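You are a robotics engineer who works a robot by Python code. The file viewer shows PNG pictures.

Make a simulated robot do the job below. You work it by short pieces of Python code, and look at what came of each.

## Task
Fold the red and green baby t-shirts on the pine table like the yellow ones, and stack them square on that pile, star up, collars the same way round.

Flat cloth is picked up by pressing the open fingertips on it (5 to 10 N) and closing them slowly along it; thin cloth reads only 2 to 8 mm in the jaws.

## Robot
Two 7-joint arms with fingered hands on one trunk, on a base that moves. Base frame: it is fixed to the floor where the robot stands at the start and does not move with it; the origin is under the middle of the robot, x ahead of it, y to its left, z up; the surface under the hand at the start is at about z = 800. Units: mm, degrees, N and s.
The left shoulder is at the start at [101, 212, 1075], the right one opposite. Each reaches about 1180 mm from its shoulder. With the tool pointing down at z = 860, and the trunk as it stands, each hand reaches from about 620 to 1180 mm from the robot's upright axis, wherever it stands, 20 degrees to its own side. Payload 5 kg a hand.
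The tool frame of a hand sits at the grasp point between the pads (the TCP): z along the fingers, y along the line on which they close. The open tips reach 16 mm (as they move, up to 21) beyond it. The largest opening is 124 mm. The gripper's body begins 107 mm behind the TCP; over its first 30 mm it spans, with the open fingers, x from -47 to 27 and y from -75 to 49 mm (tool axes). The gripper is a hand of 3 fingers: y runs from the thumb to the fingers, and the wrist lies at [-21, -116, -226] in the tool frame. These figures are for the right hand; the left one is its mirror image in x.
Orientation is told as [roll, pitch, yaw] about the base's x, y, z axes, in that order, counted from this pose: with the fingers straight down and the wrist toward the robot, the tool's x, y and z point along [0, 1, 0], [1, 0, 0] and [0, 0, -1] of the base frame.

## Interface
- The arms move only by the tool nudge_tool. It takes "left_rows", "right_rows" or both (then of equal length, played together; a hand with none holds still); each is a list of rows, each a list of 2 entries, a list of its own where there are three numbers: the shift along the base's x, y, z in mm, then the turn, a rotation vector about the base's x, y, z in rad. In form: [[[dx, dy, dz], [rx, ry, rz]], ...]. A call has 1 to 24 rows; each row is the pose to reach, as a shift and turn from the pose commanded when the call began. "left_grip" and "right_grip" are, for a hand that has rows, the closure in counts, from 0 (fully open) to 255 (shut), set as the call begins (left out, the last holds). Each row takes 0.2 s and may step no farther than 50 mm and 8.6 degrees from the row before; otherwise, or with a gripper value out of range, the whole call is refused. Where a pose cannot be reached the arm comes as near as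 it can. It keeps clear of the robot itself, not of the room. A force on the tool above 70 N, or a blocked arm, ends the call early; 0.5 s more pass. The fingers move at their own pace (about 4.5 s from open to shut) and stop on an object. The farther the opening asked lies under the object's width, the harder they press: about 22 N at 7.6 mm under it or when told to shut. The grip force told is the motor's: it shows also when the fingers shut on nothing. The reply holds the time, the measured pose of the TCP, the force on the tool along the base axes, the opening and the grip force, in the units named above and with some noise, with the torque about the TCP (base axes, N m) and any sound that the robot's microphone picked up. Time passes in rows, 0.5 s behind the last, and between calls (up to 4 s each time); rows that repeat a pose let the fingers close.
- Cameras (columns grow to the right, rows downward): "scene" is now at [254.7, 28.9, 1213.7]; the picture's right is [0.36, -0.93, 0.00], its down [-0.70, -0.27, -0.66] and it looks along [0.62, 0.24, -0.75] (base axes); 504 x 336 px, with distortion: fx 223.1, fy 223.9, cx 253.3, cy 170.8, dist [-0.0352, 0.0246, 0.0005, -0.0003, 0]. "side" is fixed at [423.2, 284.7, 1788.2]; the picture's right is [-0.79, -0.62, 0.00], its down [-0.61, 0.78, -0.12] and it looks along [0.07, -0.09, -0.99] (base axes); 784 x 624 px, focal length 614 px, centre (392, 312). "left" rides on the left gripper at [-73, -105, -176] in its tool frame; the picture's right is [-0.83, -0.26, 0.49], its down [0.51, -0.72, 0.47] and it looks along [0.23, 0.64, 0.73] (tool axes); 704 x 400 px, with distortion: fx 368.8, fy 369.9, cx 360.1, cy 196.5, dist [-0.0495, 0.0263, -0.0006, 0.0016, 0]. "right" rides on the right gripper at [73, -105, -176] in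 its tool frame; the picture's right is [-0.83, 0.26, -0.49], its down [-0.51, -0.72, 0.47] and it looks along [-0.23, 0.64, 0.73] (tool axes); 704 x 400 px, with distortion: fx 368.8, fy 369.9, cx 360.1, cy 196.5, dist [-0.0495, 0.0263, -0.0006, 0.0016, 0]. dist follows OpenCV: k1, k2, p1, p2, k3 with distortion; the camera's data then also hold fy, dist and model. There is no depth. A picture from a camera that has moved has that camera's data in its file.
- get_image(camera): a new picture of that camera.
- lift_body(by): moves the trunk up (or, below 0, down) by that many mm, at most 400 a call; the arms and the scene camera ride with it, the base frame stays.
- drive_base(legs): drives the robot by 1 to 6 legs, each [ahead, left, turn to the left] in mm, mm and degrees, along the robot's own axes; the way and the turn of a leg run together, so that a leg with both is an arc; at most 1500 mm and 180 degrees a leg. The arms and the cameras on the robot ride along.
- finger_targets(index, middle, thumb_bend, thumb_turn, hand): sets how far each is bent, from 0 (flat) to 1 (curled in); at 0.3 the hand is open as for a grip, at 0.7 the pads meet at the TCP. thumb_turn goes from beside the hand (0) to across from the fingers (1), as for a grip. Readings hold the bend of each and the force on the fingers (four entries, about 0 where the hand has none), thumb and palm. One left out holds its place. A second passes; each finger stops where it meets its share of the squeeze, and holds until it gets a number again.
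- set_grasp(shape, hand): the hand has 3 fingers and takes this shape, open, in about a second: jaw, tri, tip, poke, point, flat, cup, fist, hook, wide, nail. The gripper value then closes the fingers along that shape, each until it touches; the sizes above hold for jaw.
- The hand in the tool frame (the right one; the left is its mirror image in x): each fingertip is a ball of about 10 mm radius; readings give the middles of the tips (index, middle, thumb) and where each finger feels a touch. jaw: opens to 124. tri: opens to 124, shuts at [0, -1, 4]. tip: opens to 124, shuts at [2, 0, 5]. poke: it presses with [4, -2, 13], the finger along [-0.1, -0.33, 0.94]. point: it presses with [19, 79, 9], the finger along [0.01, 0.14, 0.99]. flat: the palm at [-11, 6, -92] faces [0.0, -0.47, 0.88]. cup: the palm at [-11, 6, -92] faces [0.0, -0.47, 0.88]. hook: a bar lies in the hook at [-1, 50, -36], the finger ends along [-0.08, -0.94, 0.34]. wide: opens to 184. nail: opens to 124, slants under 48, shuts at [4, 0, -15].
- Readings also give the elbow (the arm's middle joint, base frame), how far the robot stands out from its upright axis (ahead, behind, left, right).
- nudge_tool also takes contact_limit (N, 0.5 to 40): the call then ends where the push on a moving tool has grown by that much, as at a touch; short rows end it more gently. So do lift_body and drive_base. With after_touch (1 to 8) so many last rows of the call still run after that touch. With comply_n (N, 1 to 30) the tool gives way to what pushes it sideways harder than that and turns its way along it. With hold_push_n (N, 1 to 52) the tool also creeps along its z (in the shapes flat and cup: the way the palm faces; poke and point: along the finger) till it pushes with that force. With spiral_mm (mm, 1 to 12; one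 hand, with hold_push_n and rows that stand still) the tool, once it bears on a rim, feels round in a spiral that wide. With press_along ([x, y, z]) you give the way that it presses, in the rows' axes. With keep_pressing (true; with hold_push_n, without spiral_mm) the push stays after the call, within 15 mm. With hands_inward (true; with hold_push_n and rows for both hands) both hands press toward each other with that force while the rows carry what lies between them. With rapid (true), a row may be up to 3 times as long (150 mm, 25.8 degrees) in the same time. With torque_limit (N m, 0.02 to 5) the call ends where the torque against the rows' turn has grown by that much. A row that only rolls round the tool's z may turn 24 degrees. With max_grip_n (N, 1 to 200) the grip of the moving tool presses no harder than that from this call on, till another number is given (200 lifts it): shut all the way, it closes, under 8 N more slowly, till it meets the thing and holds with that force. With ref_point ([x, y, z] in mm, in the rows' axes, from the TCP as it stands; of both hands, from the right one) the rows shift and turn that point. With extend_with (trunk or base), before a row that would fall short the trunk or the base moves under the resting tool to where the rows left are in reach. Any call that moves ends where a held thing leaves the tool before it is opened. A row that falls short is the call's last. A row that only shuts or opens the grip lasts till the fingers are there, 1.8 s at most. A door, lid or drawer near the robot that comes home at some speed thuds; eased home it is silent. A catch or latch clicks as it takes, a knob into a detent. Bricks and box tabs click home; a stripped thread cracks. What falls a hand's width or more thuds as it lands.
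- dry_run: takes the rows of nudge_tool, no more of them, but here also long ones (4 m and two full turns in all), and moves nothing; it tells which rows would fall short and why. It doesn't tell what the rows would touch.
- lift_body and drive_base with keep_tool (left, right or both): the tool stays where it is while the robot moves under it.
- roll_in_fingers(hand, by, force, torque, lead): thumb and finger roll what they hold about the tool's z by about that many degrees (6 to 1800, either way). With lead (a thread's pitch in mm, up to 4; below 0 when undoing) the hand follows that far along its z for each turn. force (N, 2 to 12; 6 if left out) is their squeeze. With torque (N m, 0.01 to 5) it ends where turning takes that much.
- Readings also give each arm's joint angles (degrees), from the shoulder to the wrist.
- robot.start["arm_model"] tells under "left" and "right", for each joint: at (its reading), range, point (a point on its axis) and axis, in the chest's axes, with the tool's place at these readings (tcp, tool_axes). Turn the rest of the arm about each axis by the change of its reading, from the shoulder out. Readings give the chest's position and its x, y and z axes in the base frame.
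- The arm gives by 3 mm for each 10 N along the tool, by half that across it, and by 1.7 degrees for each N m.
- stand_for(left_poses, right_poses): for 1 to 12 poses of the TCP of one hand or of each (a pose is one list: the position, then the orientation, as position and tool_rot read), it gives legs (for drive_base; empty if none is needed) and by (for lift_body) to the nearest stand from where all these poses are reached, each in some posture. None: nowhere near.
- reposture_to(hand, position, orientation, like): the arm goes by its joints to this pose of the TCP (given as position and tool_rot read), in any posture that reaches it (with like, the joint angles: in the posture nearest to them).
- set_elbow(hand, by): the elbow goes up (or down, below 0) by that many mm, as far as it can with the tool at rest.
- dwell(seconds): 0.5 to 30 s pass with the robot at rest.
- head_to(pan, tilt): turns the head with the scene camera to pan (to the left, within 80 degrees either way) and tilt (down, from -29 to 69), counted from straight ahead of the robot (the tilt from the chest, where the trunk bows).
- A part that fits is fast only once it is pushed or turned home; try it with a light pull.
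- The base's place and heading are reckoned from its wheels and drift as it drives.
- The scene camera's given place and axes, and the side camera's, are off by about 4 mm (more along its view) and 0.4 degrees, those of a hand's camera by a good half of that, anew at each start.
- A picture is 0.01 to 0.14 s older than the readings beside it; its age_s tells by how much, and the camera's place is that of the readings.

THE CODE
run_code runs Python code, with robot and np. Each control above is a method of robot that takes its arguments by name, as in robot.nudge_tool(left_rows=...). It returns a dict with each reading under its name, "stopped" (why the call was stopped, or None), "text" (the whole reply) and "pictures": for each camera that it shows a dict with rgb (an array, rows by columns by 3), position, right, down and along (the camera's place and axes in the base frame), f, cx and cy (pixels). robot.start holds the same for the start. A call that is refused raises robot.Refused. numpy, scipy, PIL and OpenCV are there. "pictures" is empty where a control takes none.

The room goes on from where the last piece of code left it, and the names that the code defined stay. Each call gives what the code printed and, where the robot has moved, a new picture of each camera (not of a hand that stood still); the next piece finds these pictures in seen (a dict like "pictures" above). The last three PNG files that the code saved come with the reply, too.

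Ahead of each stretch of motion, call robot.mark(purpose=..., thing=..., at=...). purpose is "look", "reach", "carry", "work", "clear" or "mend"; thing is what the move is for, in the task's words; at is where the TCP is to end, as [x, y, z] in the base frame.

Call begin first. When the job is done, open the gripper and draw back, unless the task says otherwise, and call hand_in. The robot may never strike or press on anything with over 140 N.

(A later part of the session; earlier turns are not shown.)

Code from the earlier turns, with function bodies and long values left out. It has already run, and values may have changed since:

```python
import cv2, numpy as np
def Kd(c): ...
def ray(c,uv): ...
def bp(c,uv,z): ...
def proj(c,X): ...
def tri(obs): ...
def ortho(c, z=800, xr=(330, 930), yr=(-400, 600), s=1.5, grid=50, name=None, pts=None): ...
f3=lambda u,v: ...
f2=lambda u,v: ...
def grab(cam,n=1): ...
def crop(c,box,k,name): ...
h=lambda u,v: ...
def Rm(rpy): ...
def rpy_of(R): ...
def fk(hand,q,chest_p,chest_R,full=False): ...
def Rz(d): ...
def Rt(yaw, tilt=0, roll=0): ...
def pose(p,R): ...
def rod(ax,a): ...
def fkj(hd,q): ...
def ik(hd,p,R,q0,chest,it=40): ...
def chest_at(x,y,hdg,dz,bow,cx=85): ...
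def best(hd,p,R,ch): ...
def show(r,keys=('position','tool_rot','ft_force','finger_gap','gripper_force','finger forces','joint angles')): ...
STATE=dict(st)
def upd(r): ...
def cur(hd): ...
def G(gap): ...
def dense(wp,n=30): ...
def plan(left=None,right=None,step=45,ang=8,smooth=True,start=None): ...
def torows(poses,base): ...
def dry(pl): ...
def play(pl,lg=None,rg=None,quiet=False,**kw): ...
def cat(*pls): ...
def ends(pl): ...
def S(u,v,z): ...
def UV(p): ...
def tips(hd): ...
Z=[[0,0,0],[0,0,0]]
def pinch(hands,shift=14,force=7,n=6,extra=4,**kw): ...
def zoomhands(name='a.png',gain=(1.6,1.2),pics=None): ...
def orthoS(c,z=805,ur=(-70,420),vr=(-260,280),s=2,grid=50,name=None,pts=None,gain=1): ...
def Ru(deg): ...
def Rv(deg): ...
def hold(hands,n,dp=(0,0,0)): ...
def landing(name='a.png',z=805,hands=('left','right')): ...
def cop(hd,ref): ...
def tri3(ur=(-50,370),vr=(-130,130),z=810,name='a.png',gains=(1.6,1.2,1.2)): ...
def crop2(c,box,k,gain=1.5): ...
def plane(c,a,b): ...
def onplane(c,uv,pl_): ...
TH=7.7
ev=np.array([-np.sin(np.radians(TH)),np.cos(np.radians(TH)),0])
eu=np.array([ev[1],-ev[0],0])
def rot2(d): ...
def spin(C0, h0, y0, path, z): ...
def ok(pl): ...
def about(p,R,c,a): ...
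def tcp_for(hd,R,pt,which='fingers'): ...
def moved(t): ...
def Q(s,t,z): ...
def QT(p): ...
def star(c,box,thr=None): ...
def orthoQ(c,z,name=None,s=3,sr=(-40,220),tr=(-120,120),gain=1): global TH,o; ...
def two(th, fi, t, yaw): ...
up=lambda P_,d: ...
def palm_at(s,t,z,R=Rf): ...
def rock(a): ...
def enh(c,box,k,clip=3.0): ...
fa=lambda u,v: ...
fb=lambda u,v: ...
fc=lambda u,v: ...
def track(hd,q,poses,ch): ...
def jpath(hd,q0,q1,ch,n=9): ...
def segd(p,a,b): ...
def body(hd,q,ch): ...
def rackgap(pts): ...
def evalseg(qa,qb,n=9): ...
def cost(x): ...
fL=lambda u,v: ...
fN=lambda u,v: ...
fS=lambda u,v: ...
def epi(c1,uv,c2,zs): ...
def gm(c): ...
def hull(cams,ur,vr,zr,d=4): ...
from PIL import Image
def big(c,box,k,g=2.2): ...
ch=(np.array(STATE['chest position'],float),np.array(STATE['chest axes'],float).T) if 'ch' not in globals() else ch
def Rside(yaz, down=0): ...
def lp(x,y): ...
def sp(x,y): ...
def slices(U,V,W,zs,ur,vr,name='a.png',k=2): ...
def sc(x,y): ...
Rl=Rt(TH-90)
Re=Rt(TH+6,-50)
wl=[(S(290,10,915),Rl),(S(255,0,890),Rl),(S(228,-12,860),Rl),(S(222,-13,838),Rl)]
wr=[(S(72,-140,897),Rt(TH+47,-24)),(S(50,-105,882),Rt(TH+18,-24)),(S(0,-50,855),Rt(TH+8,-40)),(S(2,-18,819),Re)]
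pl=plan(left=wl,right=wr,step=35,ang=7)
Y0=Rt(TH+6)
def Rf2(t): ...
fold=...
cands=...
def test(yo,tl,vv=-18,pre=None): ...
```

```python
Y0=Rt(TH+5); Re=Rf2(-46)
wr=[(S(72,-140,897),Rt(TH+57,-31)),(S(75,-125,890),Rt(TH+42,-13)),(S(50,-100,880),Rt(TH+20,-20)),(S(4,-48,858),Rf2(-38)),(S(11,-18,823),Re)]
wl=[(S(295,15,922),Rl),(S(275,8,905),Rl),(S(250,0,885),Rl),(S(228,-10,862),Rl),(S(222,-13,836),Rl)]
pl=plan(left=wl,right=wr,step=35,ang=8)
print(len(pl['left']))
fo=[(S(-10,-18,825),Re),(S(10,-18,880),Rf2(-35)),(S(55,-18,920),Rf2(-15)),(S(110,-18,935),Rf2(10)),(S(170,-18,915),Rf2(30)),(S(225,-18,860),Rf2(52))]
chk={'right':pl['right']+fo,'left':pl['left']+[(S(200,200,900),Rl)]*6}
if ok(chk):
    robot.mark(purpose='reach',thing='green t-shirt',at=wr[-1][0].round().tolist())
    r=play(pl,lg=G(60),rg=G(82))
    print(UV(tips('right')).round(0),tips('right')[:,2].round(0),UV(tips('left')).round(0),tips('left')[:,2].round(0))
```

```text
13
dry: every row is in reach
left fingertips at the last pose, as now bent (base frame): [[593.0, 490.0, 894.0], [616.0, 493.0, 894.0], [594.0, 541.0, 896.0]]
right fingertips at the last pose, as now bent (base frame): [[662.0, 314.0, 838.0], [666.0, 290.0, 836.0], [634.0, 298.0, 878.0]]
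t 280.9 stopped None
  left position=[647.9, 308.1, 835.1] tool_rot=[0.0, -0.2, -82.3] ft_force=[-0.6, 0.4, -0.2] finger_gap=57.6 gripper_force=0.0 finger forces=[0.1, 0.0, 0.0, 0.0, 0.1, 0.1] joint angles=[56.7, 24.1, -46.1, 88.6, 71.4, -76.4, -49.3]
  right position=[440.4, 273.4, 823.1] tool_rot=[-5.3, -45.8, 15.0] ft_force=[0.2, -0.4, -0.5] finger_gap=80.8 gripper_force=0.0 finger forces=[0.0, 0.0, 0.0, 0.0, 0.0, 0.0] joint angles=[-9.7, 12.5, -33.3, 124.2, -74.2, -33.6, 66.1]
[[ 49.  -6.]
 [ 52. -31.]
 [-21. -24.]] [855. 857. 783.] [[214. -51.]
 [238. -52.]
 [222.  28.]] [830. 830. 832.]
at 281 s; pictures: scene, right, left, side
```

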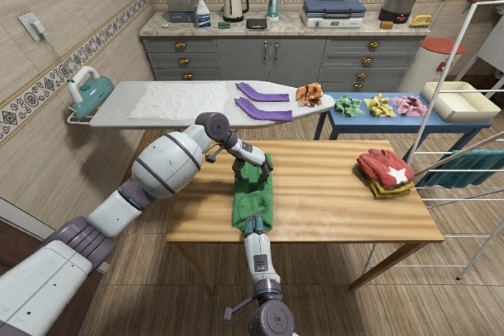

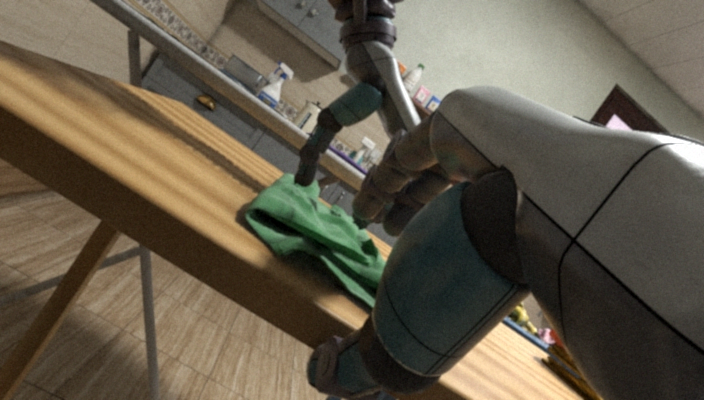

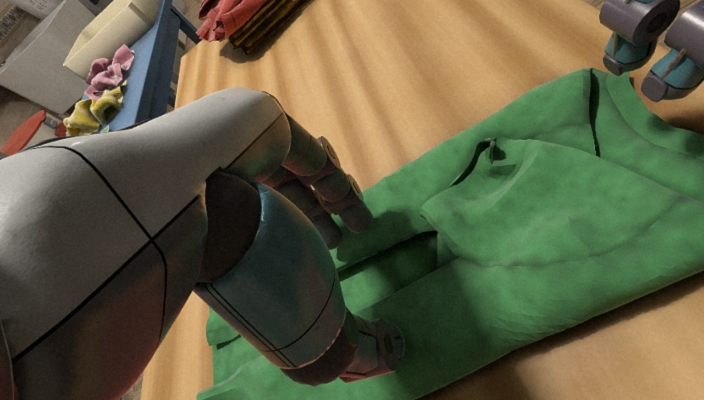

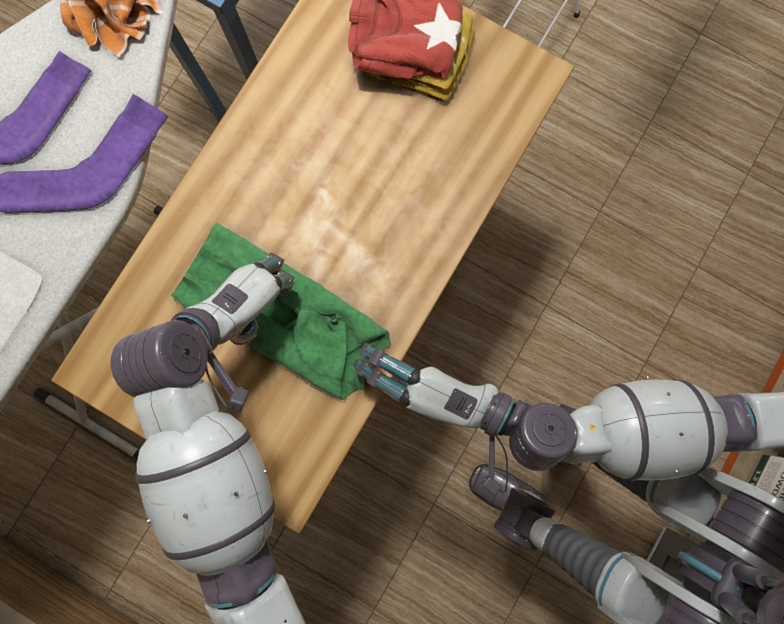

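```python
pl=plan(left=[(S(222,-13,824),Rl)],step=20)
if ok(pl):
    robot.mark(purpose='work',thing='green t-shirt',at=S(131,-15,820).round().tolist())
    play(pl,quiet=True)
    r=upd(robot.nudge_tool(left_rows=[Z]*3,hold_push_n=4)); show(r)
    zl=cur('left')[0][2]
    pl=plan(left=[(S(130,-15,zl),Rl)],step=13)
    if ok(pl): r=play(pl,hold_push_n=4)
    cs={k:grab(k,4) for k in ['scene','side','left','right']}
    Image.fromarray(np.hstack([orthoS(cs[k],812,ur=(-90,310),vr=(-120,120),s=2.2,gain=g_) for k,g_ in (('side',1.7),('scene',1.9),('left',1.7))])).save('a.png')
```

```text
dry: every row is in reach
left fingertips at the last pose, as now bent (base frame): [[646.0, 267.0, 819.0], [669.0, 270.0, 819.0], [643.0, 346.0, 821.0]]
t 282.8 stopped None
  left position=[648.3, 307.2, 818.6] tool_rot=[0.1, -0.2, -82.3] ft_force=[-0.4, 0.2, 0.2] finger_gap=57.6 gripper_force=0.1 finger forces=[0.0, 0.0, 0.0, 0.0, 0.0, 0.0] joint angles=[56.0, 23.7, -46.4, 87.4, 71.0, -75.3, -50.5]
  right position=[440.3, 273.6, 823.2] tool_rot=[-5.2, -45.8, 15.0] ft_force=[0.3, -0.2, -0.2] finger_gap=80.8 gripper_force=0.0 finger forces=[0.0, 0.0, 0.0, 0.0, 0.0, 0.0] joint angles=[-9.7, 12.5, -33.3, 124.2, -74.2, -33.6, 66.1]
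dry: every row is in reach
left fingertips at the last pose, as now bent (base frame): [[554.0, 253.0, 814.0], [578.0, 256.0, 814.0], [551.0, 332.0, 816.0]]
t 285.0 stopped None
  left position=[557.2, 293.5, 817.7] tool_rot=[0.3, 0.0, -82.2] ft_force=[0.5, 0.9, 3.6] finger_gap=59.5 gripper_force=0.1 finger forces=[0.0, 0.0, 0.0, 0.1, 0.0, 0.0] joint angles=[49.0, 28.9, -47.1, 102.4, 67.1, -74.2, -42.4]
  right position=[440.2, 273.6, 823.3] tool_rot=[-5.2, -45.8, 15.0] ft_force=[0.3, -0.4, -0.4] finger_gap=80.8 gripper_force=0.1 finger forces=[0.1, 0.1, 0.0, 0.0, 0.0, 0.0] joint angles=[-9.7, 12.5, -33.3, 124.2, -74.2, -33.6, 66.1]
at 285 s; pictures: scene, left, side, a.png
```

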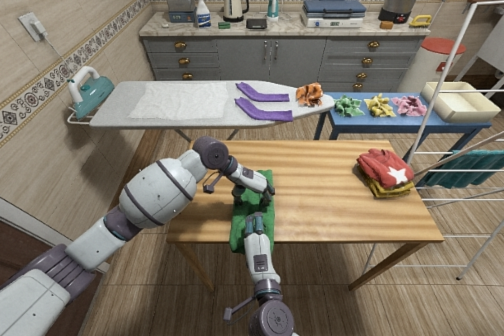

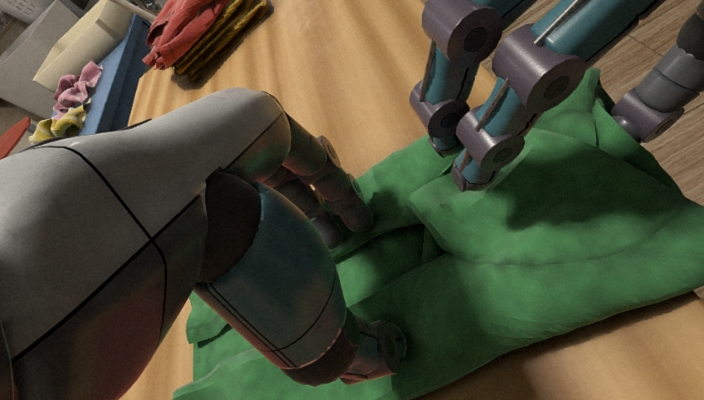

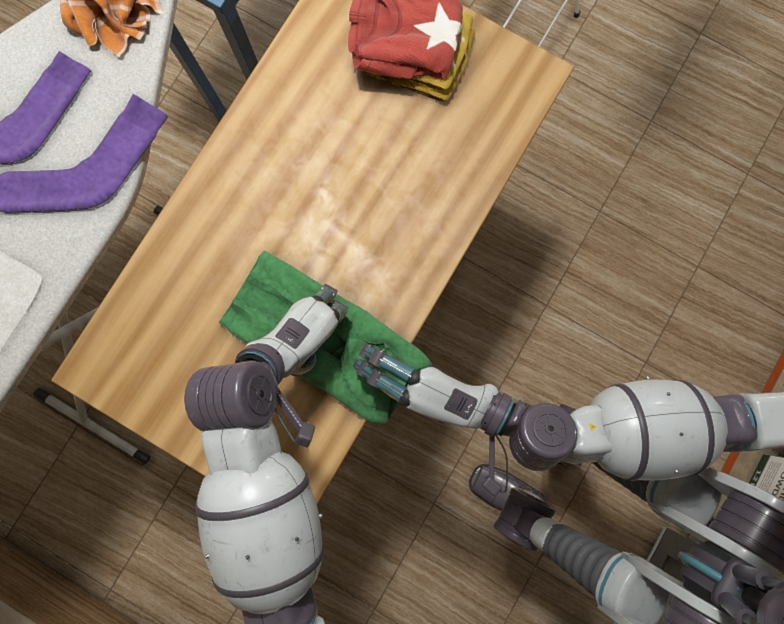

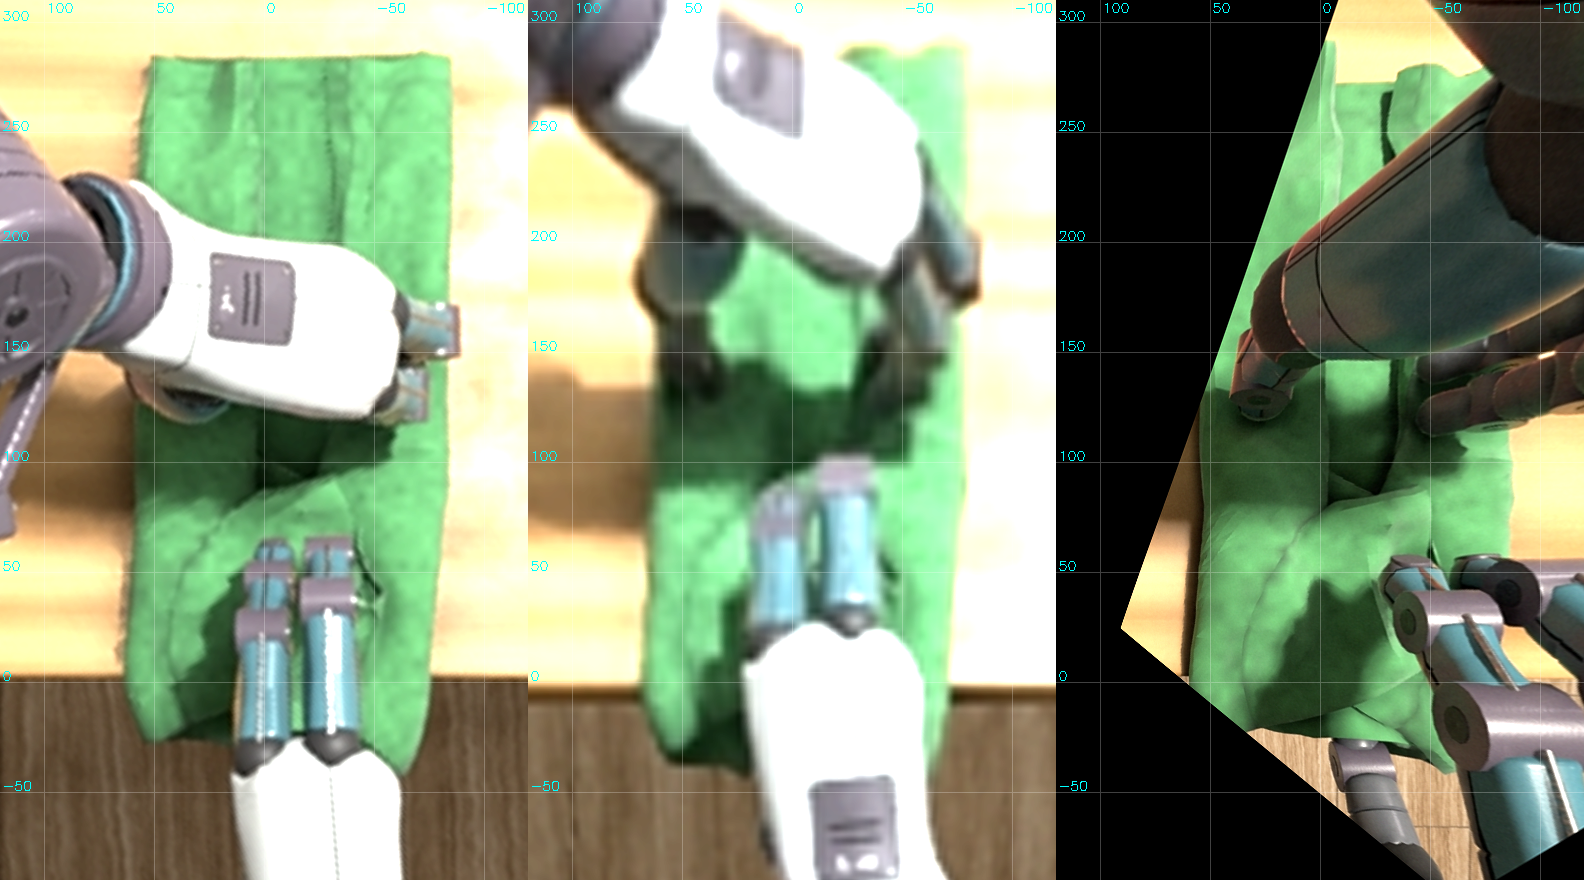

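```python
Image.fromarray(big(cs['right'],(150,130,480,400),4,1.9)).save('a.png')
Image.fromarray(big(cs['left'],(480,20,704,300),4,1.7)).save('b.png')
```

```text
at 285 s; pictures: a.png, b.png
```

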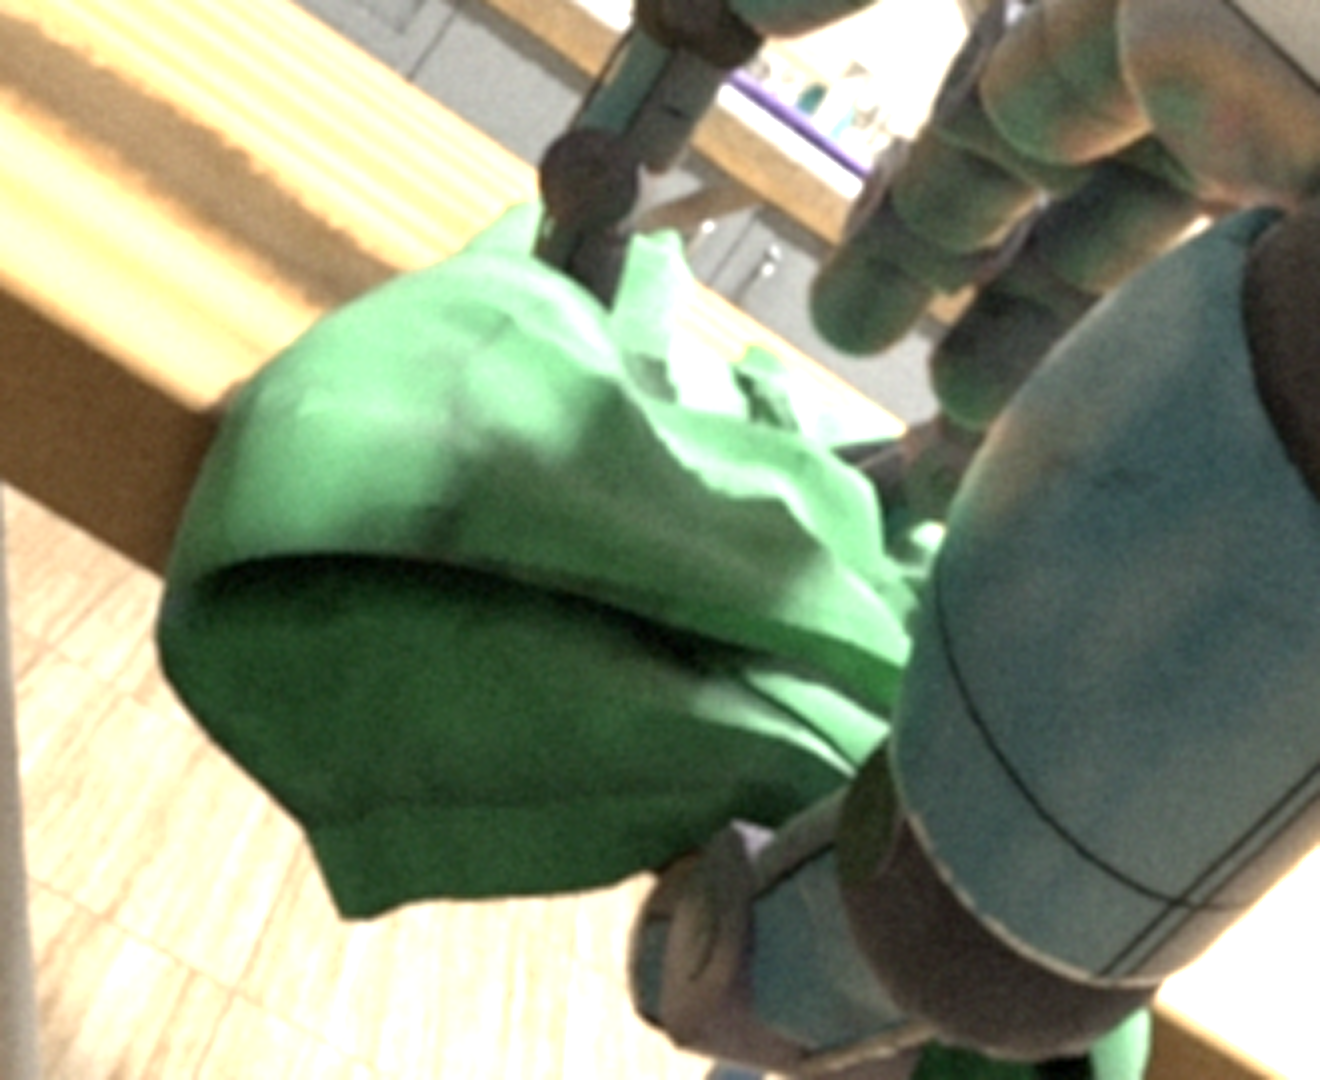

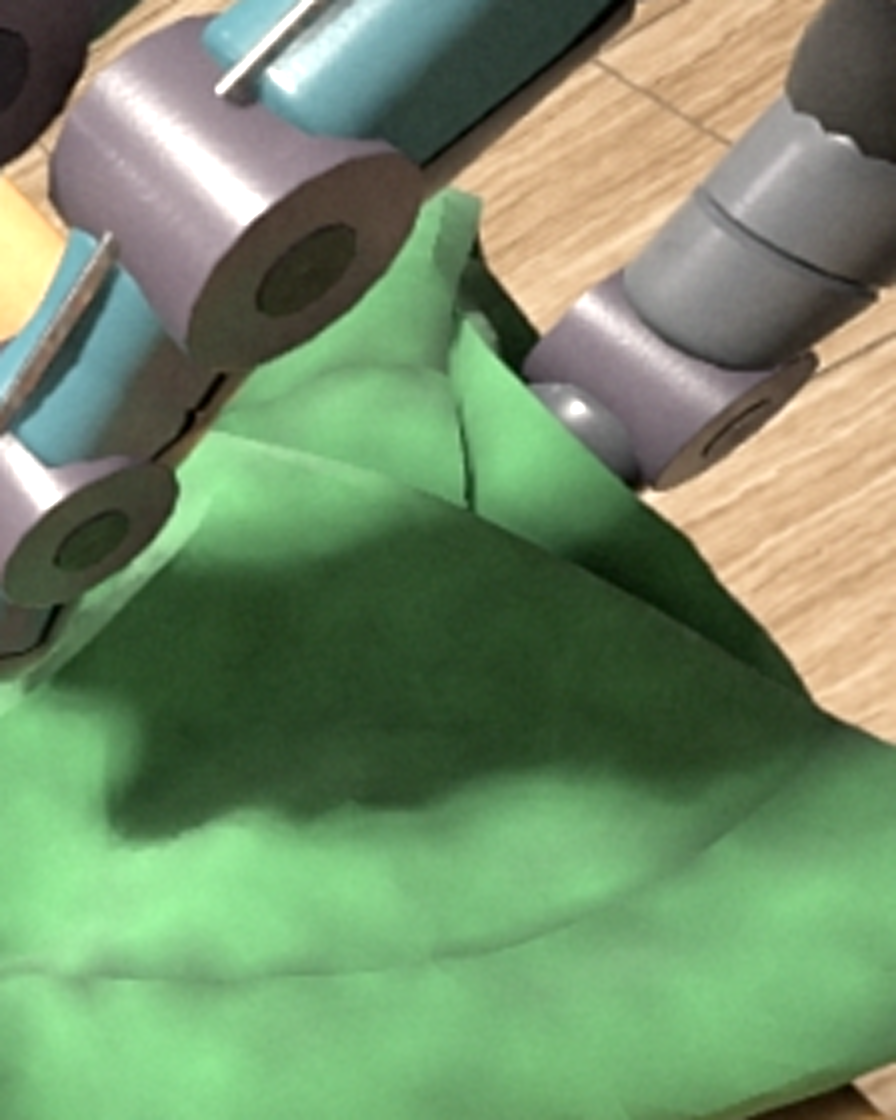

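```python
def onv(c,uv,v):
    a=bp(c,uv,c['position'][2]-100); p0=np.array(c['position'],float); d=a-p0
    t=(v-UV(p0)[1])/(d@ev); X=p0+t*d; return UV(X).round(0).tolist()+[round(X[2])]
c=cs['right']
for nm,(x,y),v in [('tipL',(350,915),22),('band mid',(640,875),-8),('band mid2',(520,897),4),('fold corner',(160,640),52),('neck seam',(700,795),-15),('cross',(745,675),-14),('table edge top',(200,408),62),('table edge low',(160,575),62)]:
    print(nm,onv(c,(150+x/4-.4,130+y/4-.4),v))
print(UV(c['position']),c['position'][2])
for x,y in [(0,290),(100,350),(200,408)]: print('top',UV(bp(c,(150+x/4,130+y/4),800)).round(0))
def onu(c,uv,u):
    a=bp(c,uv,c['position'][2]-100); p0=np.array(c['position'],float); d=a-p0
    t=(u-UV(p0)[0])/(d@eu); X=p0+t*d; return UV(X).round(0).tolist()+[round(X[2])]
for x,y in [(0,290),(200,408),(0,485),(160,575)]: print('face',onu(c,(150+x/4,130+y/4),0))
```

```text
tipL [-50.0, 22.0, 780]
band mid [-24.0, -8.0, 787]
band mid2 [-30.0, 4.0, 780]
fold corner [-63.0, 52.0, 801]
neck seam [-3.0, -15.0, 790]
cross [10.0, -14.0, 804]
table edge top [-49.0, 62.0, 815]
table edge low [21.0, 62.0, 766]
[-191.36077979   44.68579186] 866.2
top [-11.  93.]
top [-9. 80.]
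top [-7. 67.]
face [0.0, 96.0, 796]
face [-0.0, 68.0, 797]
face [-0.0, 83.0, 775]
face [-0.0, 60.0, 776]
at 285 s; pictures: none, as the robot has not moved
```

```python
p0=hold(['right'],2)
pl=cat(p0,plan(right=[(S(9,-17,809),Re)],step=5,start=ends(p0)))
if ok(pl):
    robot.mark(purpose='mend',thing='green t-shirt',at=S(9,-17,809).round().tolist())
    r=play(pl,rg=G(108))
    print(UV(tips('right')).round(0),tips('right')[:,2].round(0))
    cs={k:grab(k,4) for k in ['left','right']}
    Image.fromarray(np.hstack([big(cs['right'],(150,120,480,400),3.4,1.9),big(cs['left'],(480,20,704,300),3.4,1.7)])).save('a.png')
```

```text
dry: every row is in reach
right fingertips at the last pose, as now bent (base frame): [[473.0, 293.0, 840.0], [478.0, 269.0, 843.0], [405.0, 266.0, 769.0]]
t 287.3 stopped None
  left position=[557.0, 293.3, 817.6] tool_rot=[0.2, 0.0, -82.3] ft_force=[-0.3, 0.8, 2.6] finger_gap=59.8 gripper_force=0.0 finger forces=[0.0, 0.0, 0.0, 0.0, 0.1, 0.1] joint angles=[49.0, 28.9, -47.1, 102.3, 67.3, -74.3, -42.4]
  right position=[437.6, 274.7, 808.5] tool_rot=[-5.3, -45.8, 15.0] ft_force=[0.0, -0.5, -0.4] finger_gap=108.5 gripper_force=0.0 finger forces=[0.0, 0.0, 0.0, 0.1, 0.0, 0.1] joint angles=[-10.2, 12.1, -33.0, 122.3, -77.5, -32.7, 69.4]
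[[ 56.  -3.]
 [ 58. -28.]
 [-33. -23.]] [850. 852. 760.]
at 287 s; pictures: scene, right, side, a.png
```

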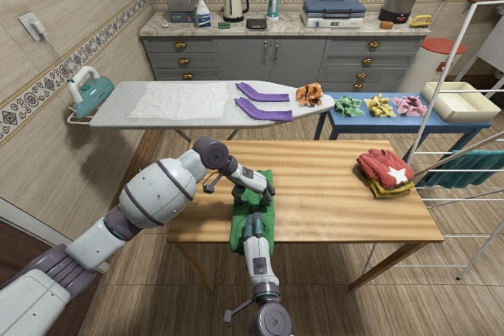

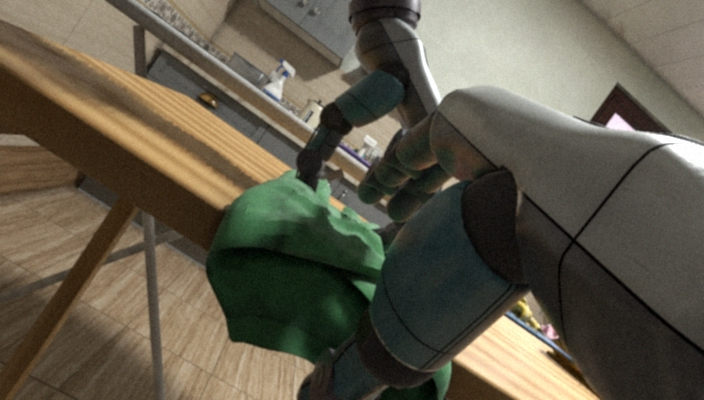

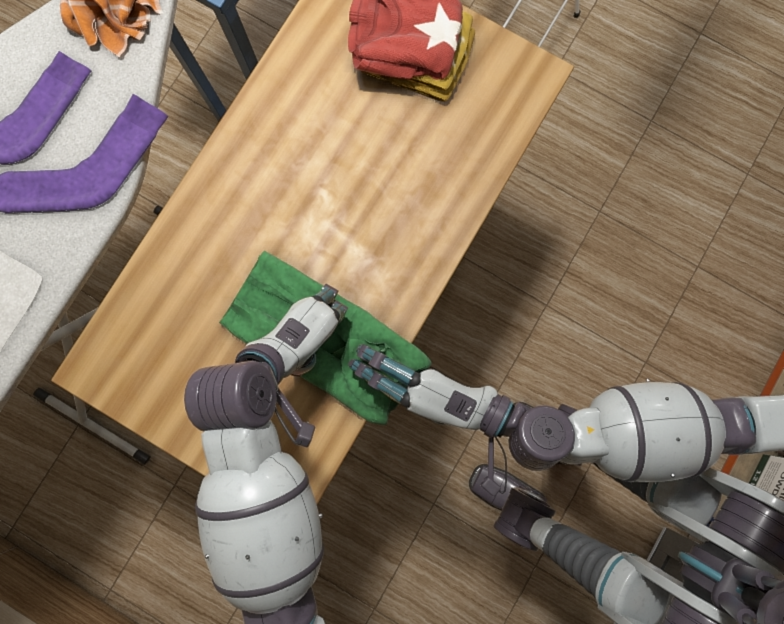

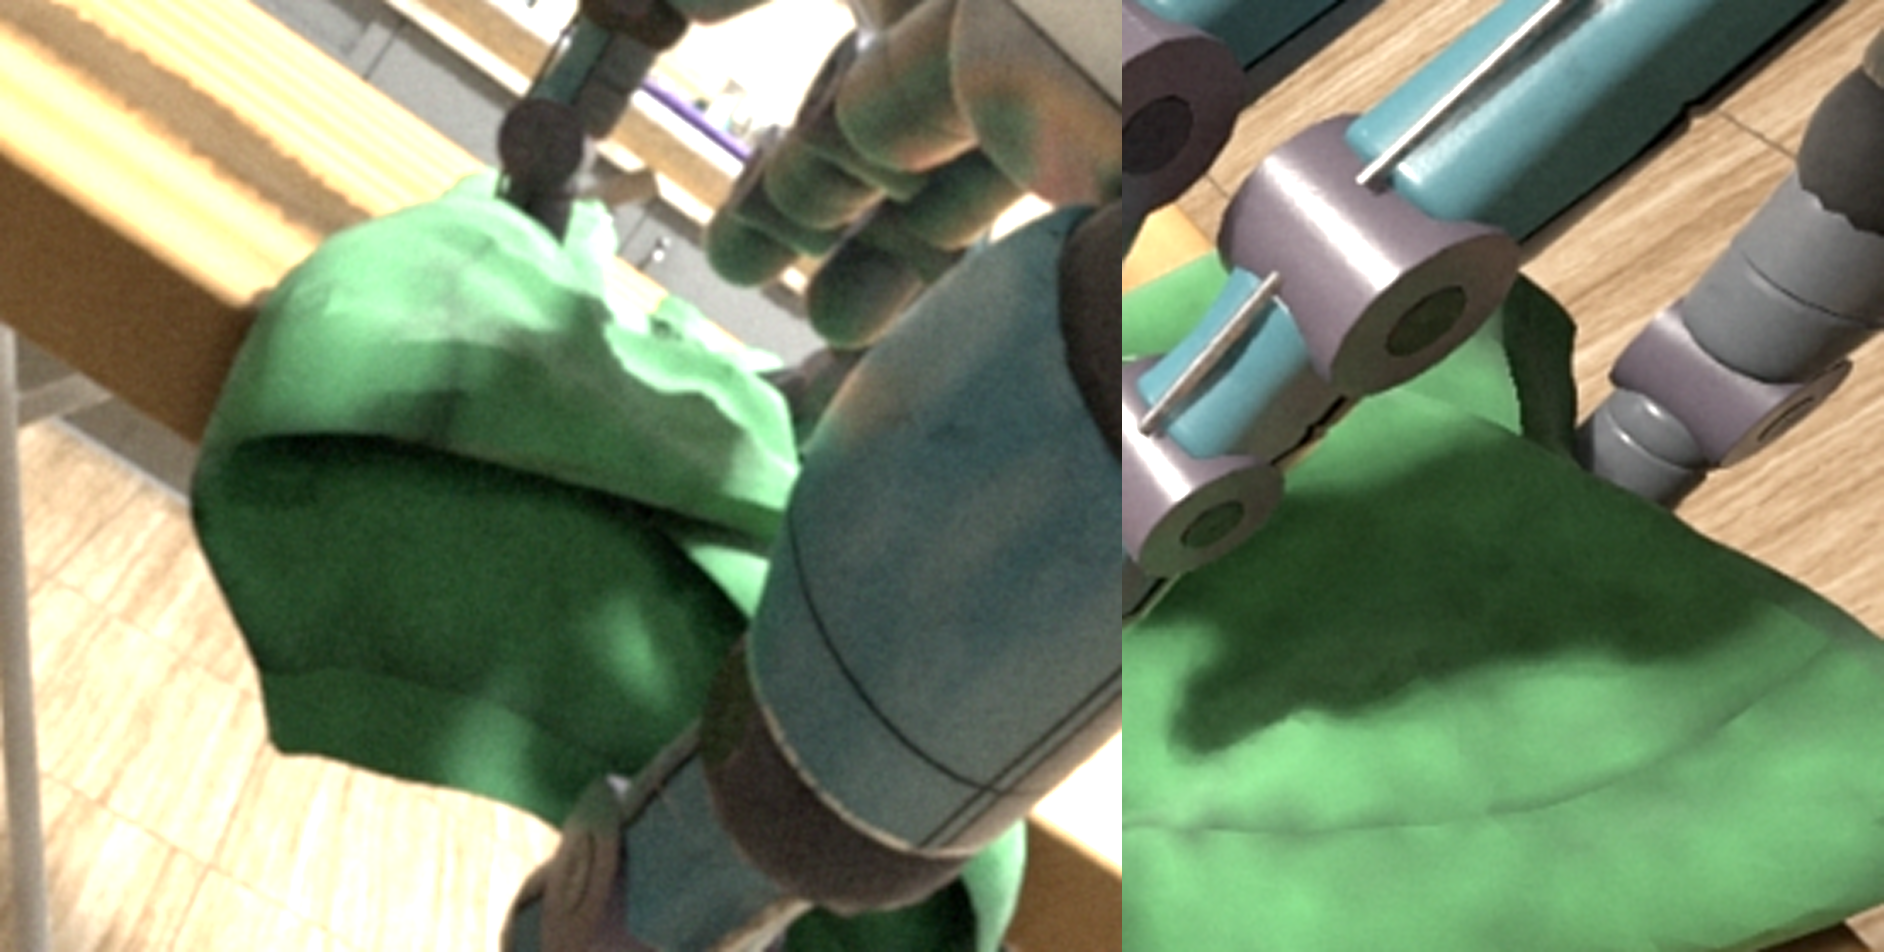

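```python
c=cs['right']
for nm,(x,y) in [('tipL',(280,750)),('band',(450,787)),('band2',(560,825)),('seam',(590,750)),('corner',(192,505))]:
    print(nm,[onu(c,(150+x/3.4-.35,120+y/3.4-.35),u) for u in (-10,-20,-30,-40)])
def onz(c,uv,z): return UV(bp(c,uv,z)).round(0).tolist()+[z]
c=cs['left']
for nm,(x,y) in [('tipR',(1575,330)),('bandR',(1575,425)),('bandR2',(1590,470))]:
    print(nm,[onz(c,(480+(x-1122)/3.4-.35,20+y/3.4-.35),z) for z in (790,780,770,760)])
```

```text
tipL [[-10.0, 25.0, 746], [-20.0, 26.0, 752], [-30.0, 27.0, 758], [-40.0, 28.0, 764]]
band [[-10.0, -0.0, 755], [-20.0, 2.0, 760], [-30.0, 5.0, 766], [-40.0, 8.0, 771]]
band2 [[-10.0, -18.0, 759], [-20.0, -15.0, 764], [-30.0, -11.0, 769], [-40.0, -8.0, 774]]
seam [[-10.0, -15.0, 772], [-20.0, -11.0, 776], [-30.0, -8.0, 781], [-40.0, -5.0, 785]]
corner [[-10.0, 56.0, 772], [-20.0, 56.0, 776], [-30.0, 55.0, 780], [-40.0, 55.0, 785]]
tipR [[-37.0, -40.0, 790], [-42.0, -46.0, 780], [-47.0, -52.0, 770], [-51.0, -59.0, 760]]
bandR [[-26.0, -24.0, 790], [-30.0, -29.0, 780], [-34.0, -35.0, 770], [-38.0, -41.0, 760]]
bandR2 [[-23.0, -15.0, 790], [-26.0, -21.0, 780], [-30.0, -26.0, 770], [-34.0, -31.0, 760]]
at 287 s; pictures: none, as the robot has not moved
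```

```python
X,e=tri([(cs['right'],(150+575/3.4-.35,120+875/3.4-.35)),(cs['left'],(480+673/3.4-.35,20+415/3.4-.35))]); print(UV(X).round(0),X[2].round(0),e)
p,R=cur('right'); print('tool',(R.T@(X-p)).round(0),STATE['right_fingertips'])
# barrel in other openings, from the right camera alone (cap at tool x about +12)
def tool_on_x(uv,x0):
    c=cs['right']; a=bp(c,uv,c['position'][2]-100); p0=R.T@(np.array(c['position'])-p); d=R.T@(a-np.array(c['position'])); return (p0+d*(x0-p0[0])/d[0]).round(0)
x0=(R.T@(X-p))[0]
for nm,uv in [('108',(319,377)),('82',(326,362.5)),('30',(337,322)),('0',(349,295))]: print(nm,tool_on_x(uv,x0))
```

```text
[-54. -10.] 778.0 [2.5 2.5]
tool [ 13. -65. -24.] [[8.3, 63.6, 4.9], [-16.0, 63.4, 5.0], [0.2, -64.6, 3.4]]
108 [ 13. -64. -17.]
82 [ 13. -58. -20.]
30 [ 13. -39. -18.]
0 [ 13. -26. -22.]
at 287 s; pictures: none, as the robot has not moved
```

```python
Y0=Rt(TH+8); R2=Rf2(-56)
def by_thumb(u,v,z,R,gap): return (S(u,v,z)-R@np.array([0,-(gap/2+10.3),3.4]),R)
w=[by_thumb(-33,-23,751,Rf2(-51),108.5),by_thumb(-24,-22,747,R2,108.5),by_thumb(-14,-21,750,R2,108.5)]
pl=plan(right=w,step=6,ang=3)
print(len(pl['right']),UV(w[-1][0]),w[-1][0][2])
rise=[by_thumb(-15,-21,775,R2,80),by_thumb(-21,-21,796,R2,40),by_thumb(-22,-21,806,R2,2)]
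if ok({'right':pl['right']+rise}):
    robot.mark(purpose='mend',thing='green t-shirt',at=w[-1][0].round().tolist())
    r=play(pl,contact_limit=6)
    print(UV(tips('right')).round(0),tips('right')[:,2].round(0))
    cs={k:grab(k,4) for k in ['left','right']}
    Image.fromarray(np.hstack([big(cs['right'],(150,120,480,400),3.4,1.9),big(cs['left'],(480,20,704,300),3.4,1.7)])).save('a.png')
```

```text
6 [ 18.92589134 -12.01637633] 804.8948329583891
dry: every row is in reach
right fingertips at the last pose, as now bent (base frame): [[446.0, 292.0, 866.0], [451.0, 268.0, 869.0], [378.0, 256.0, 762.0]]
t 289.4 stopped None
  left position=[556.5, 293.4, 817.3] tool_rot=[0.2, -0.1, -82.3] ft_force=[-0.3, 0.4, 3.6] finger_gap=60.0 gripper_force=0.1 finger forces=[0.0, 0.1, 0.0, 0.0, 0.0, 0.0] joint angles=[48.9, 28.9, -47.1, 102.3, 67.3, -74.2, -42.5]
  right position=[445.4, 281.8, 805.2] tool_rot=[-11.5, -55.2, 21.5] ft_force=[-0.5, -0.4, -0.7] finger_gap=108.5 gripper_force=0.1 finger forces=[0.0, 0.0, 0.0, 0.1, 0.0, 0.0] joint angles=[-7.1, 15.4, -36.3, 116.3, -100.9, -34.7, 91.3]
[[ 57.   5.]
 [ 59. -19.]
 [-15. -20.]] [854. 856. 750.]
at 289 s; pictures: scene, right, side, a.png
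```

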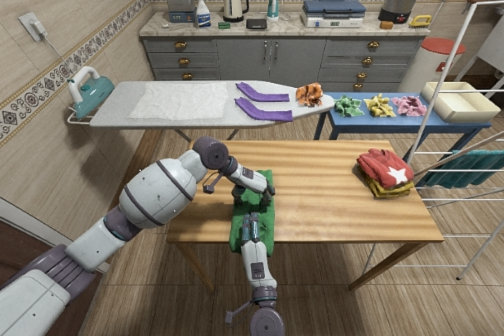

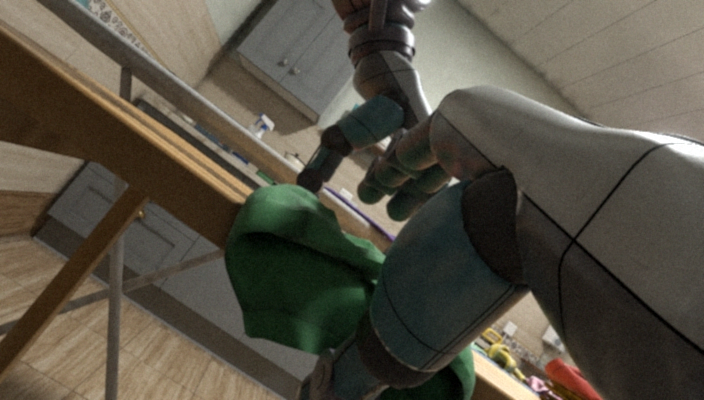

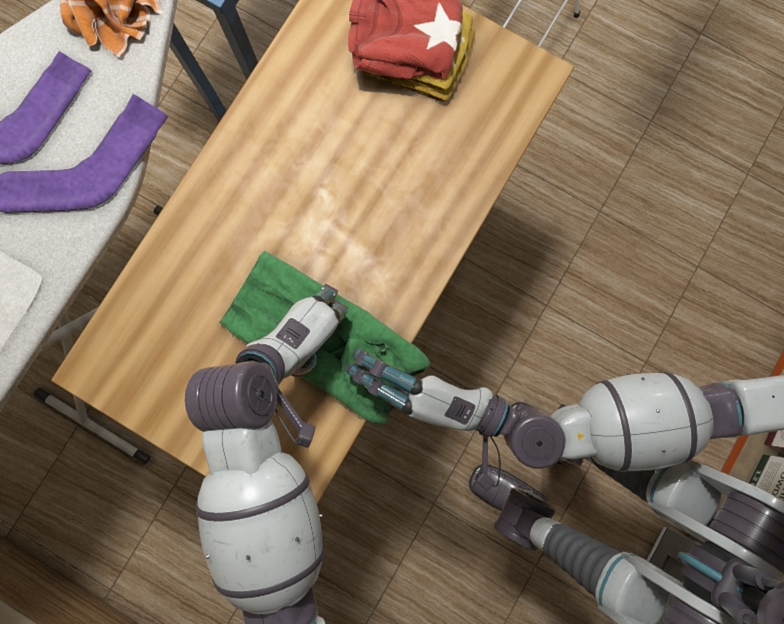

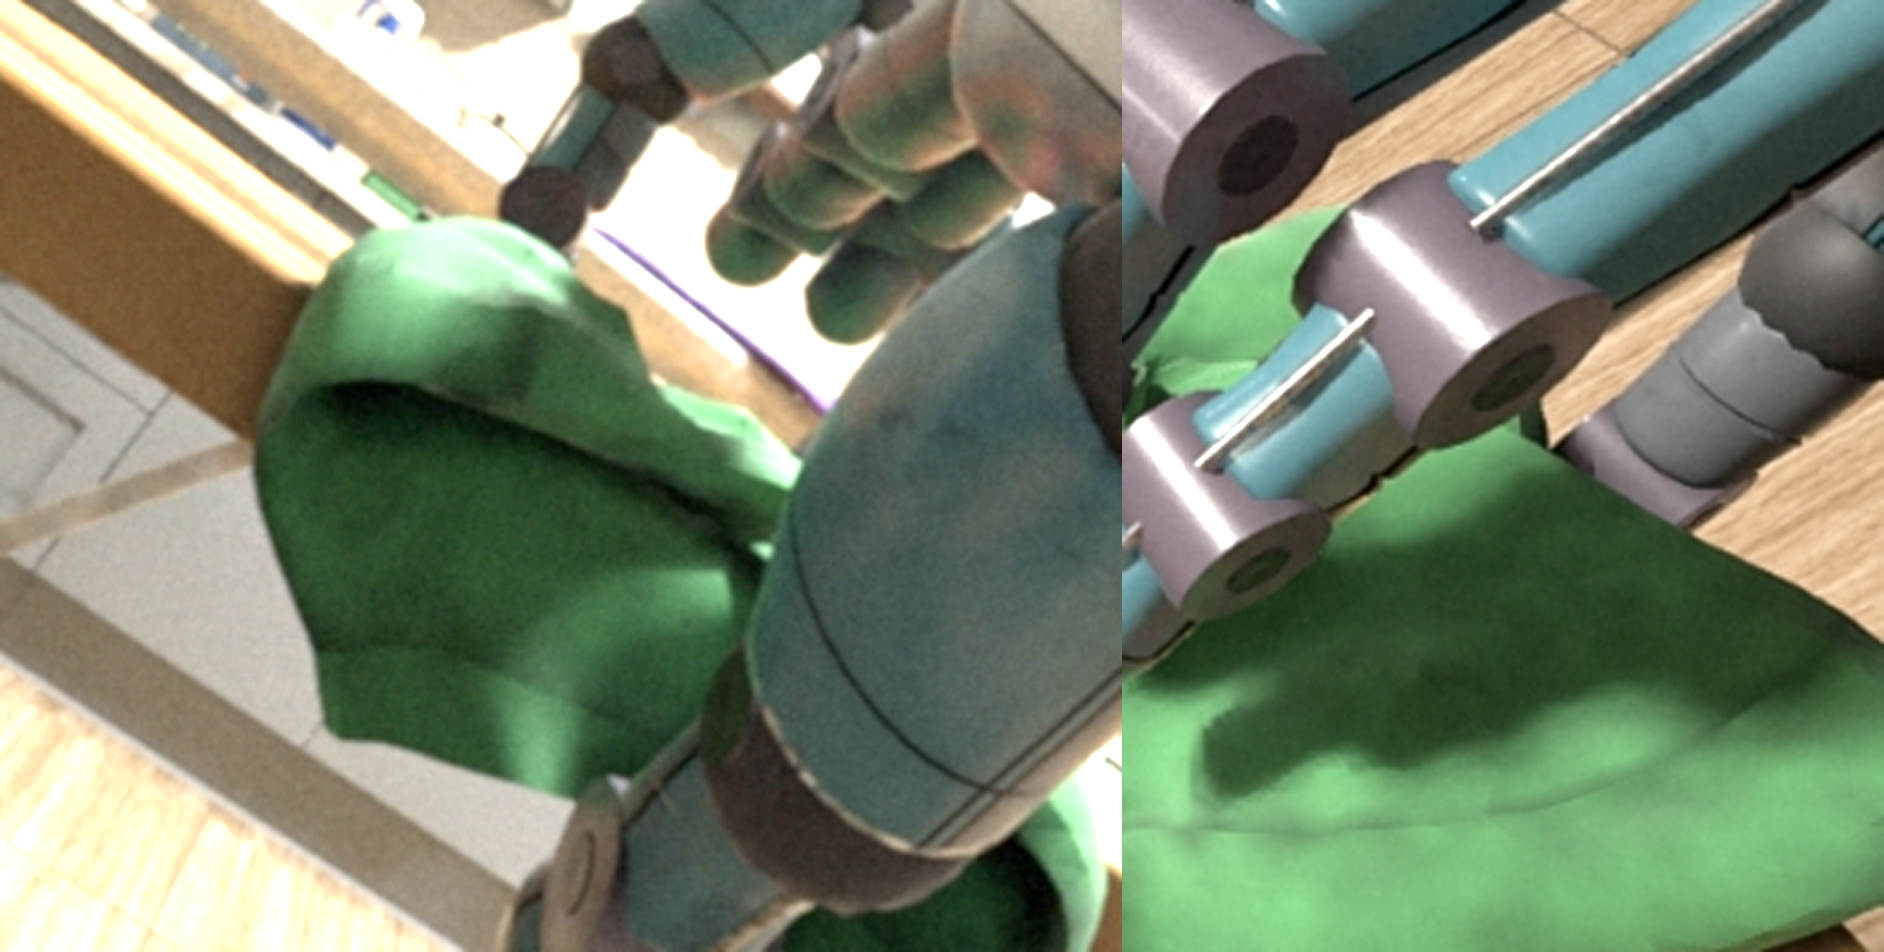

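```python
c=cs['right']
for nm,(x,y) in [('tipL',(332,736)),('band',(450,765)),('band2',(575,798)),('corner',(255,460))]:
    print(nm,[onu(c,(150+x/3.4-.35,120+y/3.4-.35),u) for u in (-5,-12,-20,-28)])
c=cs['left']
for nm,(x,y) in [('bandR',(1545,445)),('bandR0',(1540,400))]:
    print(nm,[onz(c,(480+(x-1122)/3.4-.35,20+y/3.4-.35),z) for z in (780,770,760,750)])
p,R=cur('right'); B=p+R@np.array([0,-65,-22]); print('barrel',UV(B).round(0),B[2].round(0))
im=big(cs['right'],(220,260,420,400),7,3.0)
for u,z in [(-15,760),(-20,762),(-25,764),(-15,770),(-5,760)]:
    for v in (-20,0):
        uv=proj(cs['right'],S(u,v,z)); cv2.circle(im,(int((uv[0]-220+.5)*7),int((uv[1]-260+.5)*7)),4,(255,0,0),-1); cv2.putText(im,f'{u},{z}',(int((uv[0]-220+.5)*7)+5,int((uv[1]-260+.5)*7)),0,.45,(255,255,0))
Image.fromarray(im).save('a.png')
```

```text
tipL [[-5.0, 24.0, 749], [-12.0, 25.0, 752], [-20.0, 26.0, 754], [-28.0, 27.0, 757]]
band [[-5.0, 8.0, 755], [-12.0, 9.0, 757], [-20.0, 11.0, 760], [-28.0, 13.0, 762]]
band2 [[-5.0, -10.0, 761], [-12.0, -8.0, 763], [-20.0, -6.0, 765], [-28.0, -3.0, 767]]
corner [[-5.0, 56.0, 775], [-12.0, 56.0, 776], [-20.0, 56.0, 778], [-28.0, 55.0, 779]]
bandR [[-25.0, -29.0, 780], [-29.0, -34.0, 770], [-33.0, -40.0, 760], [-36.0, -45.0, 750]]
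bandR0 [[-30.0, -37.0, 780], [-34.0, -43.0, 770], [-38.0, -49.0, 760], [-42.0, -55.0, 750]]
barrel [-36. -20.] 764.0
at 289 s; pictures: a.png
```

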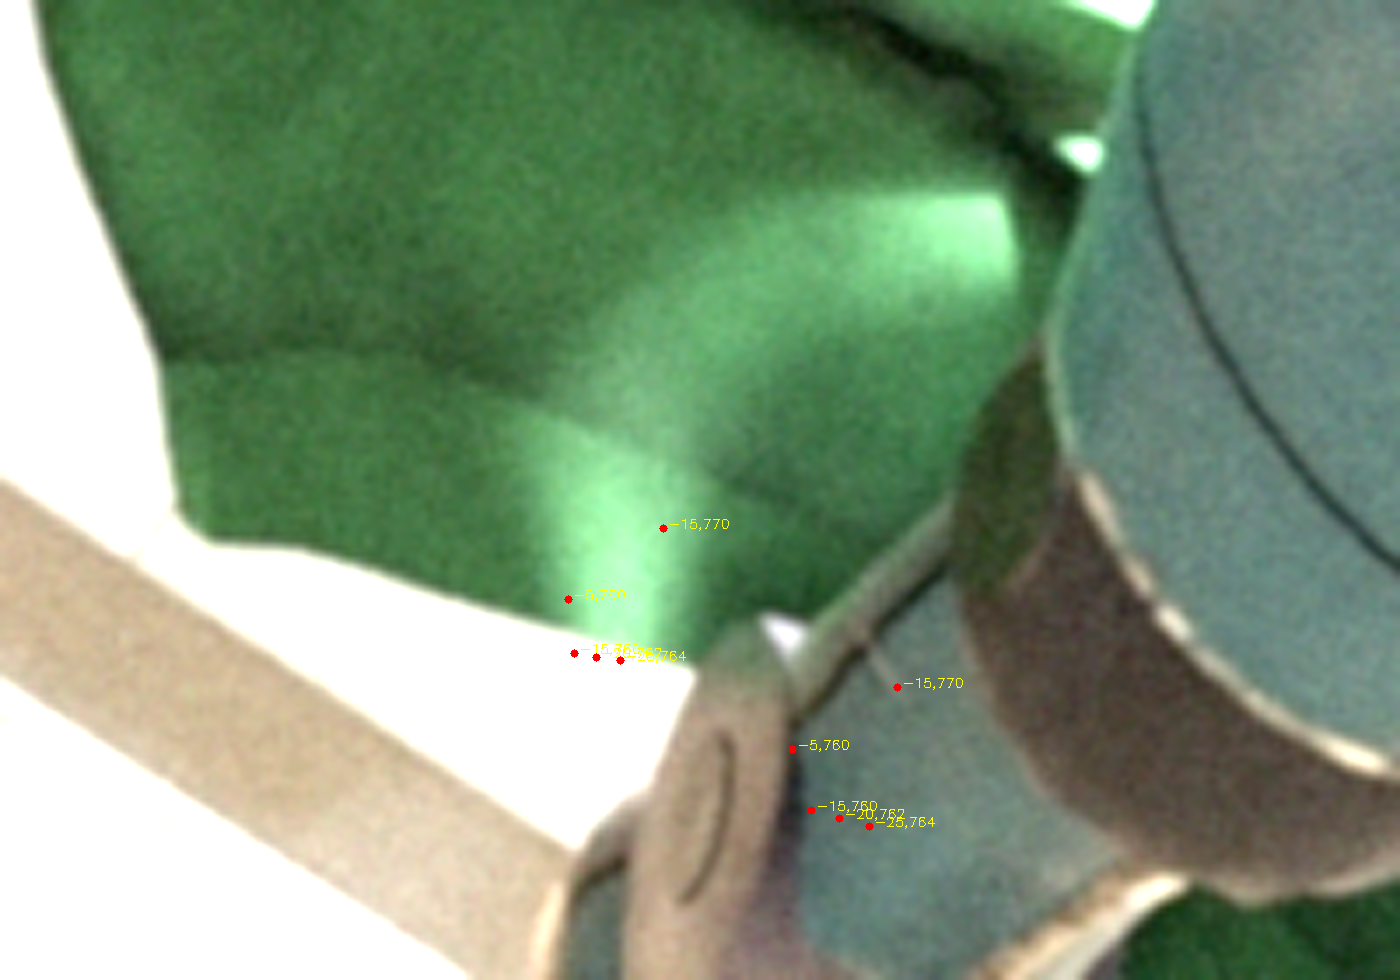

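```python
ii=[-1,1,3,5,7,9,11,13,15,17]
uu=[-15,-21,-29,-36,-39,-39,-37,-32,-23,-16]; zz=[750,752,757,765,776,788,800,808,808,807]
rows=[by_thumb(np.interp(i,ii,uu),-20,np.interp(i,ii,zz),R2,max(38,108.5-5.5*(i+1.5))) for i in range(18)]
pl={'right':rows}
if ok(pl):
    robot.mark(purpose='reach',thing='green t-shirt',at=rows[-1][0].round().tolist())
    r=play(pl,rg=G(38))
    print(UV(tips('right')).round(0),tips('right')[:,2].round(0))
    cs={k:grab(k,4) for k in ['left','right']}
    Image.fromarray(np.hstack([big(cs['right'],(150,120,480,400),3.4,1.9),big(cs['left'],(480,20,704,300),3.4,1.7)])).save('a.png')
```

```text
dry: every row is in reach
right fingertips at the last pose, as now bent (base frame): [[462.0, 297.0, 881.0], [467.0, 273.0, 884.0], [395.0, 261.0, 777.0]]
t 292.5 stopped stopped in row 12 (right hand): the held thing left the tool; the commanded pose is now the measured one
  left position=[557.0, 293.5, 818.0] tool_rot=[0.2, -0.1, -82.2] ft_force=[-0.1, 0.6, 1.2] finger_gap=59.3 gripper_force=0.0 finger forces=[0.0, 0.0, 0.0, 0.0, 0.1, 0.0] joint angles=[48.9, 28.9, -47.1, 102.5, 67.2, -74.2, -42.3]
  right position=[405.6, 271.9, 824.5] tool_rot=[-11.4, -55.2, 21.4] ft_force=[0.2, -0.2, -0.6] finger_gap=37.6 gripper_force=0.1 finger forces=[0.0, 0.0, 0.0, 0.1, 0.0, 0.0] joint angles=[-11.8, 17.1, -37.2, 120.9, -102.8, -35.9, 91.0]
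[[ -3.  -3.]
 [ -1. -28.]
 [-36. -20.]] [844. 847. 797.]
at 293 s; pictures: scene, right, side, a.png
```

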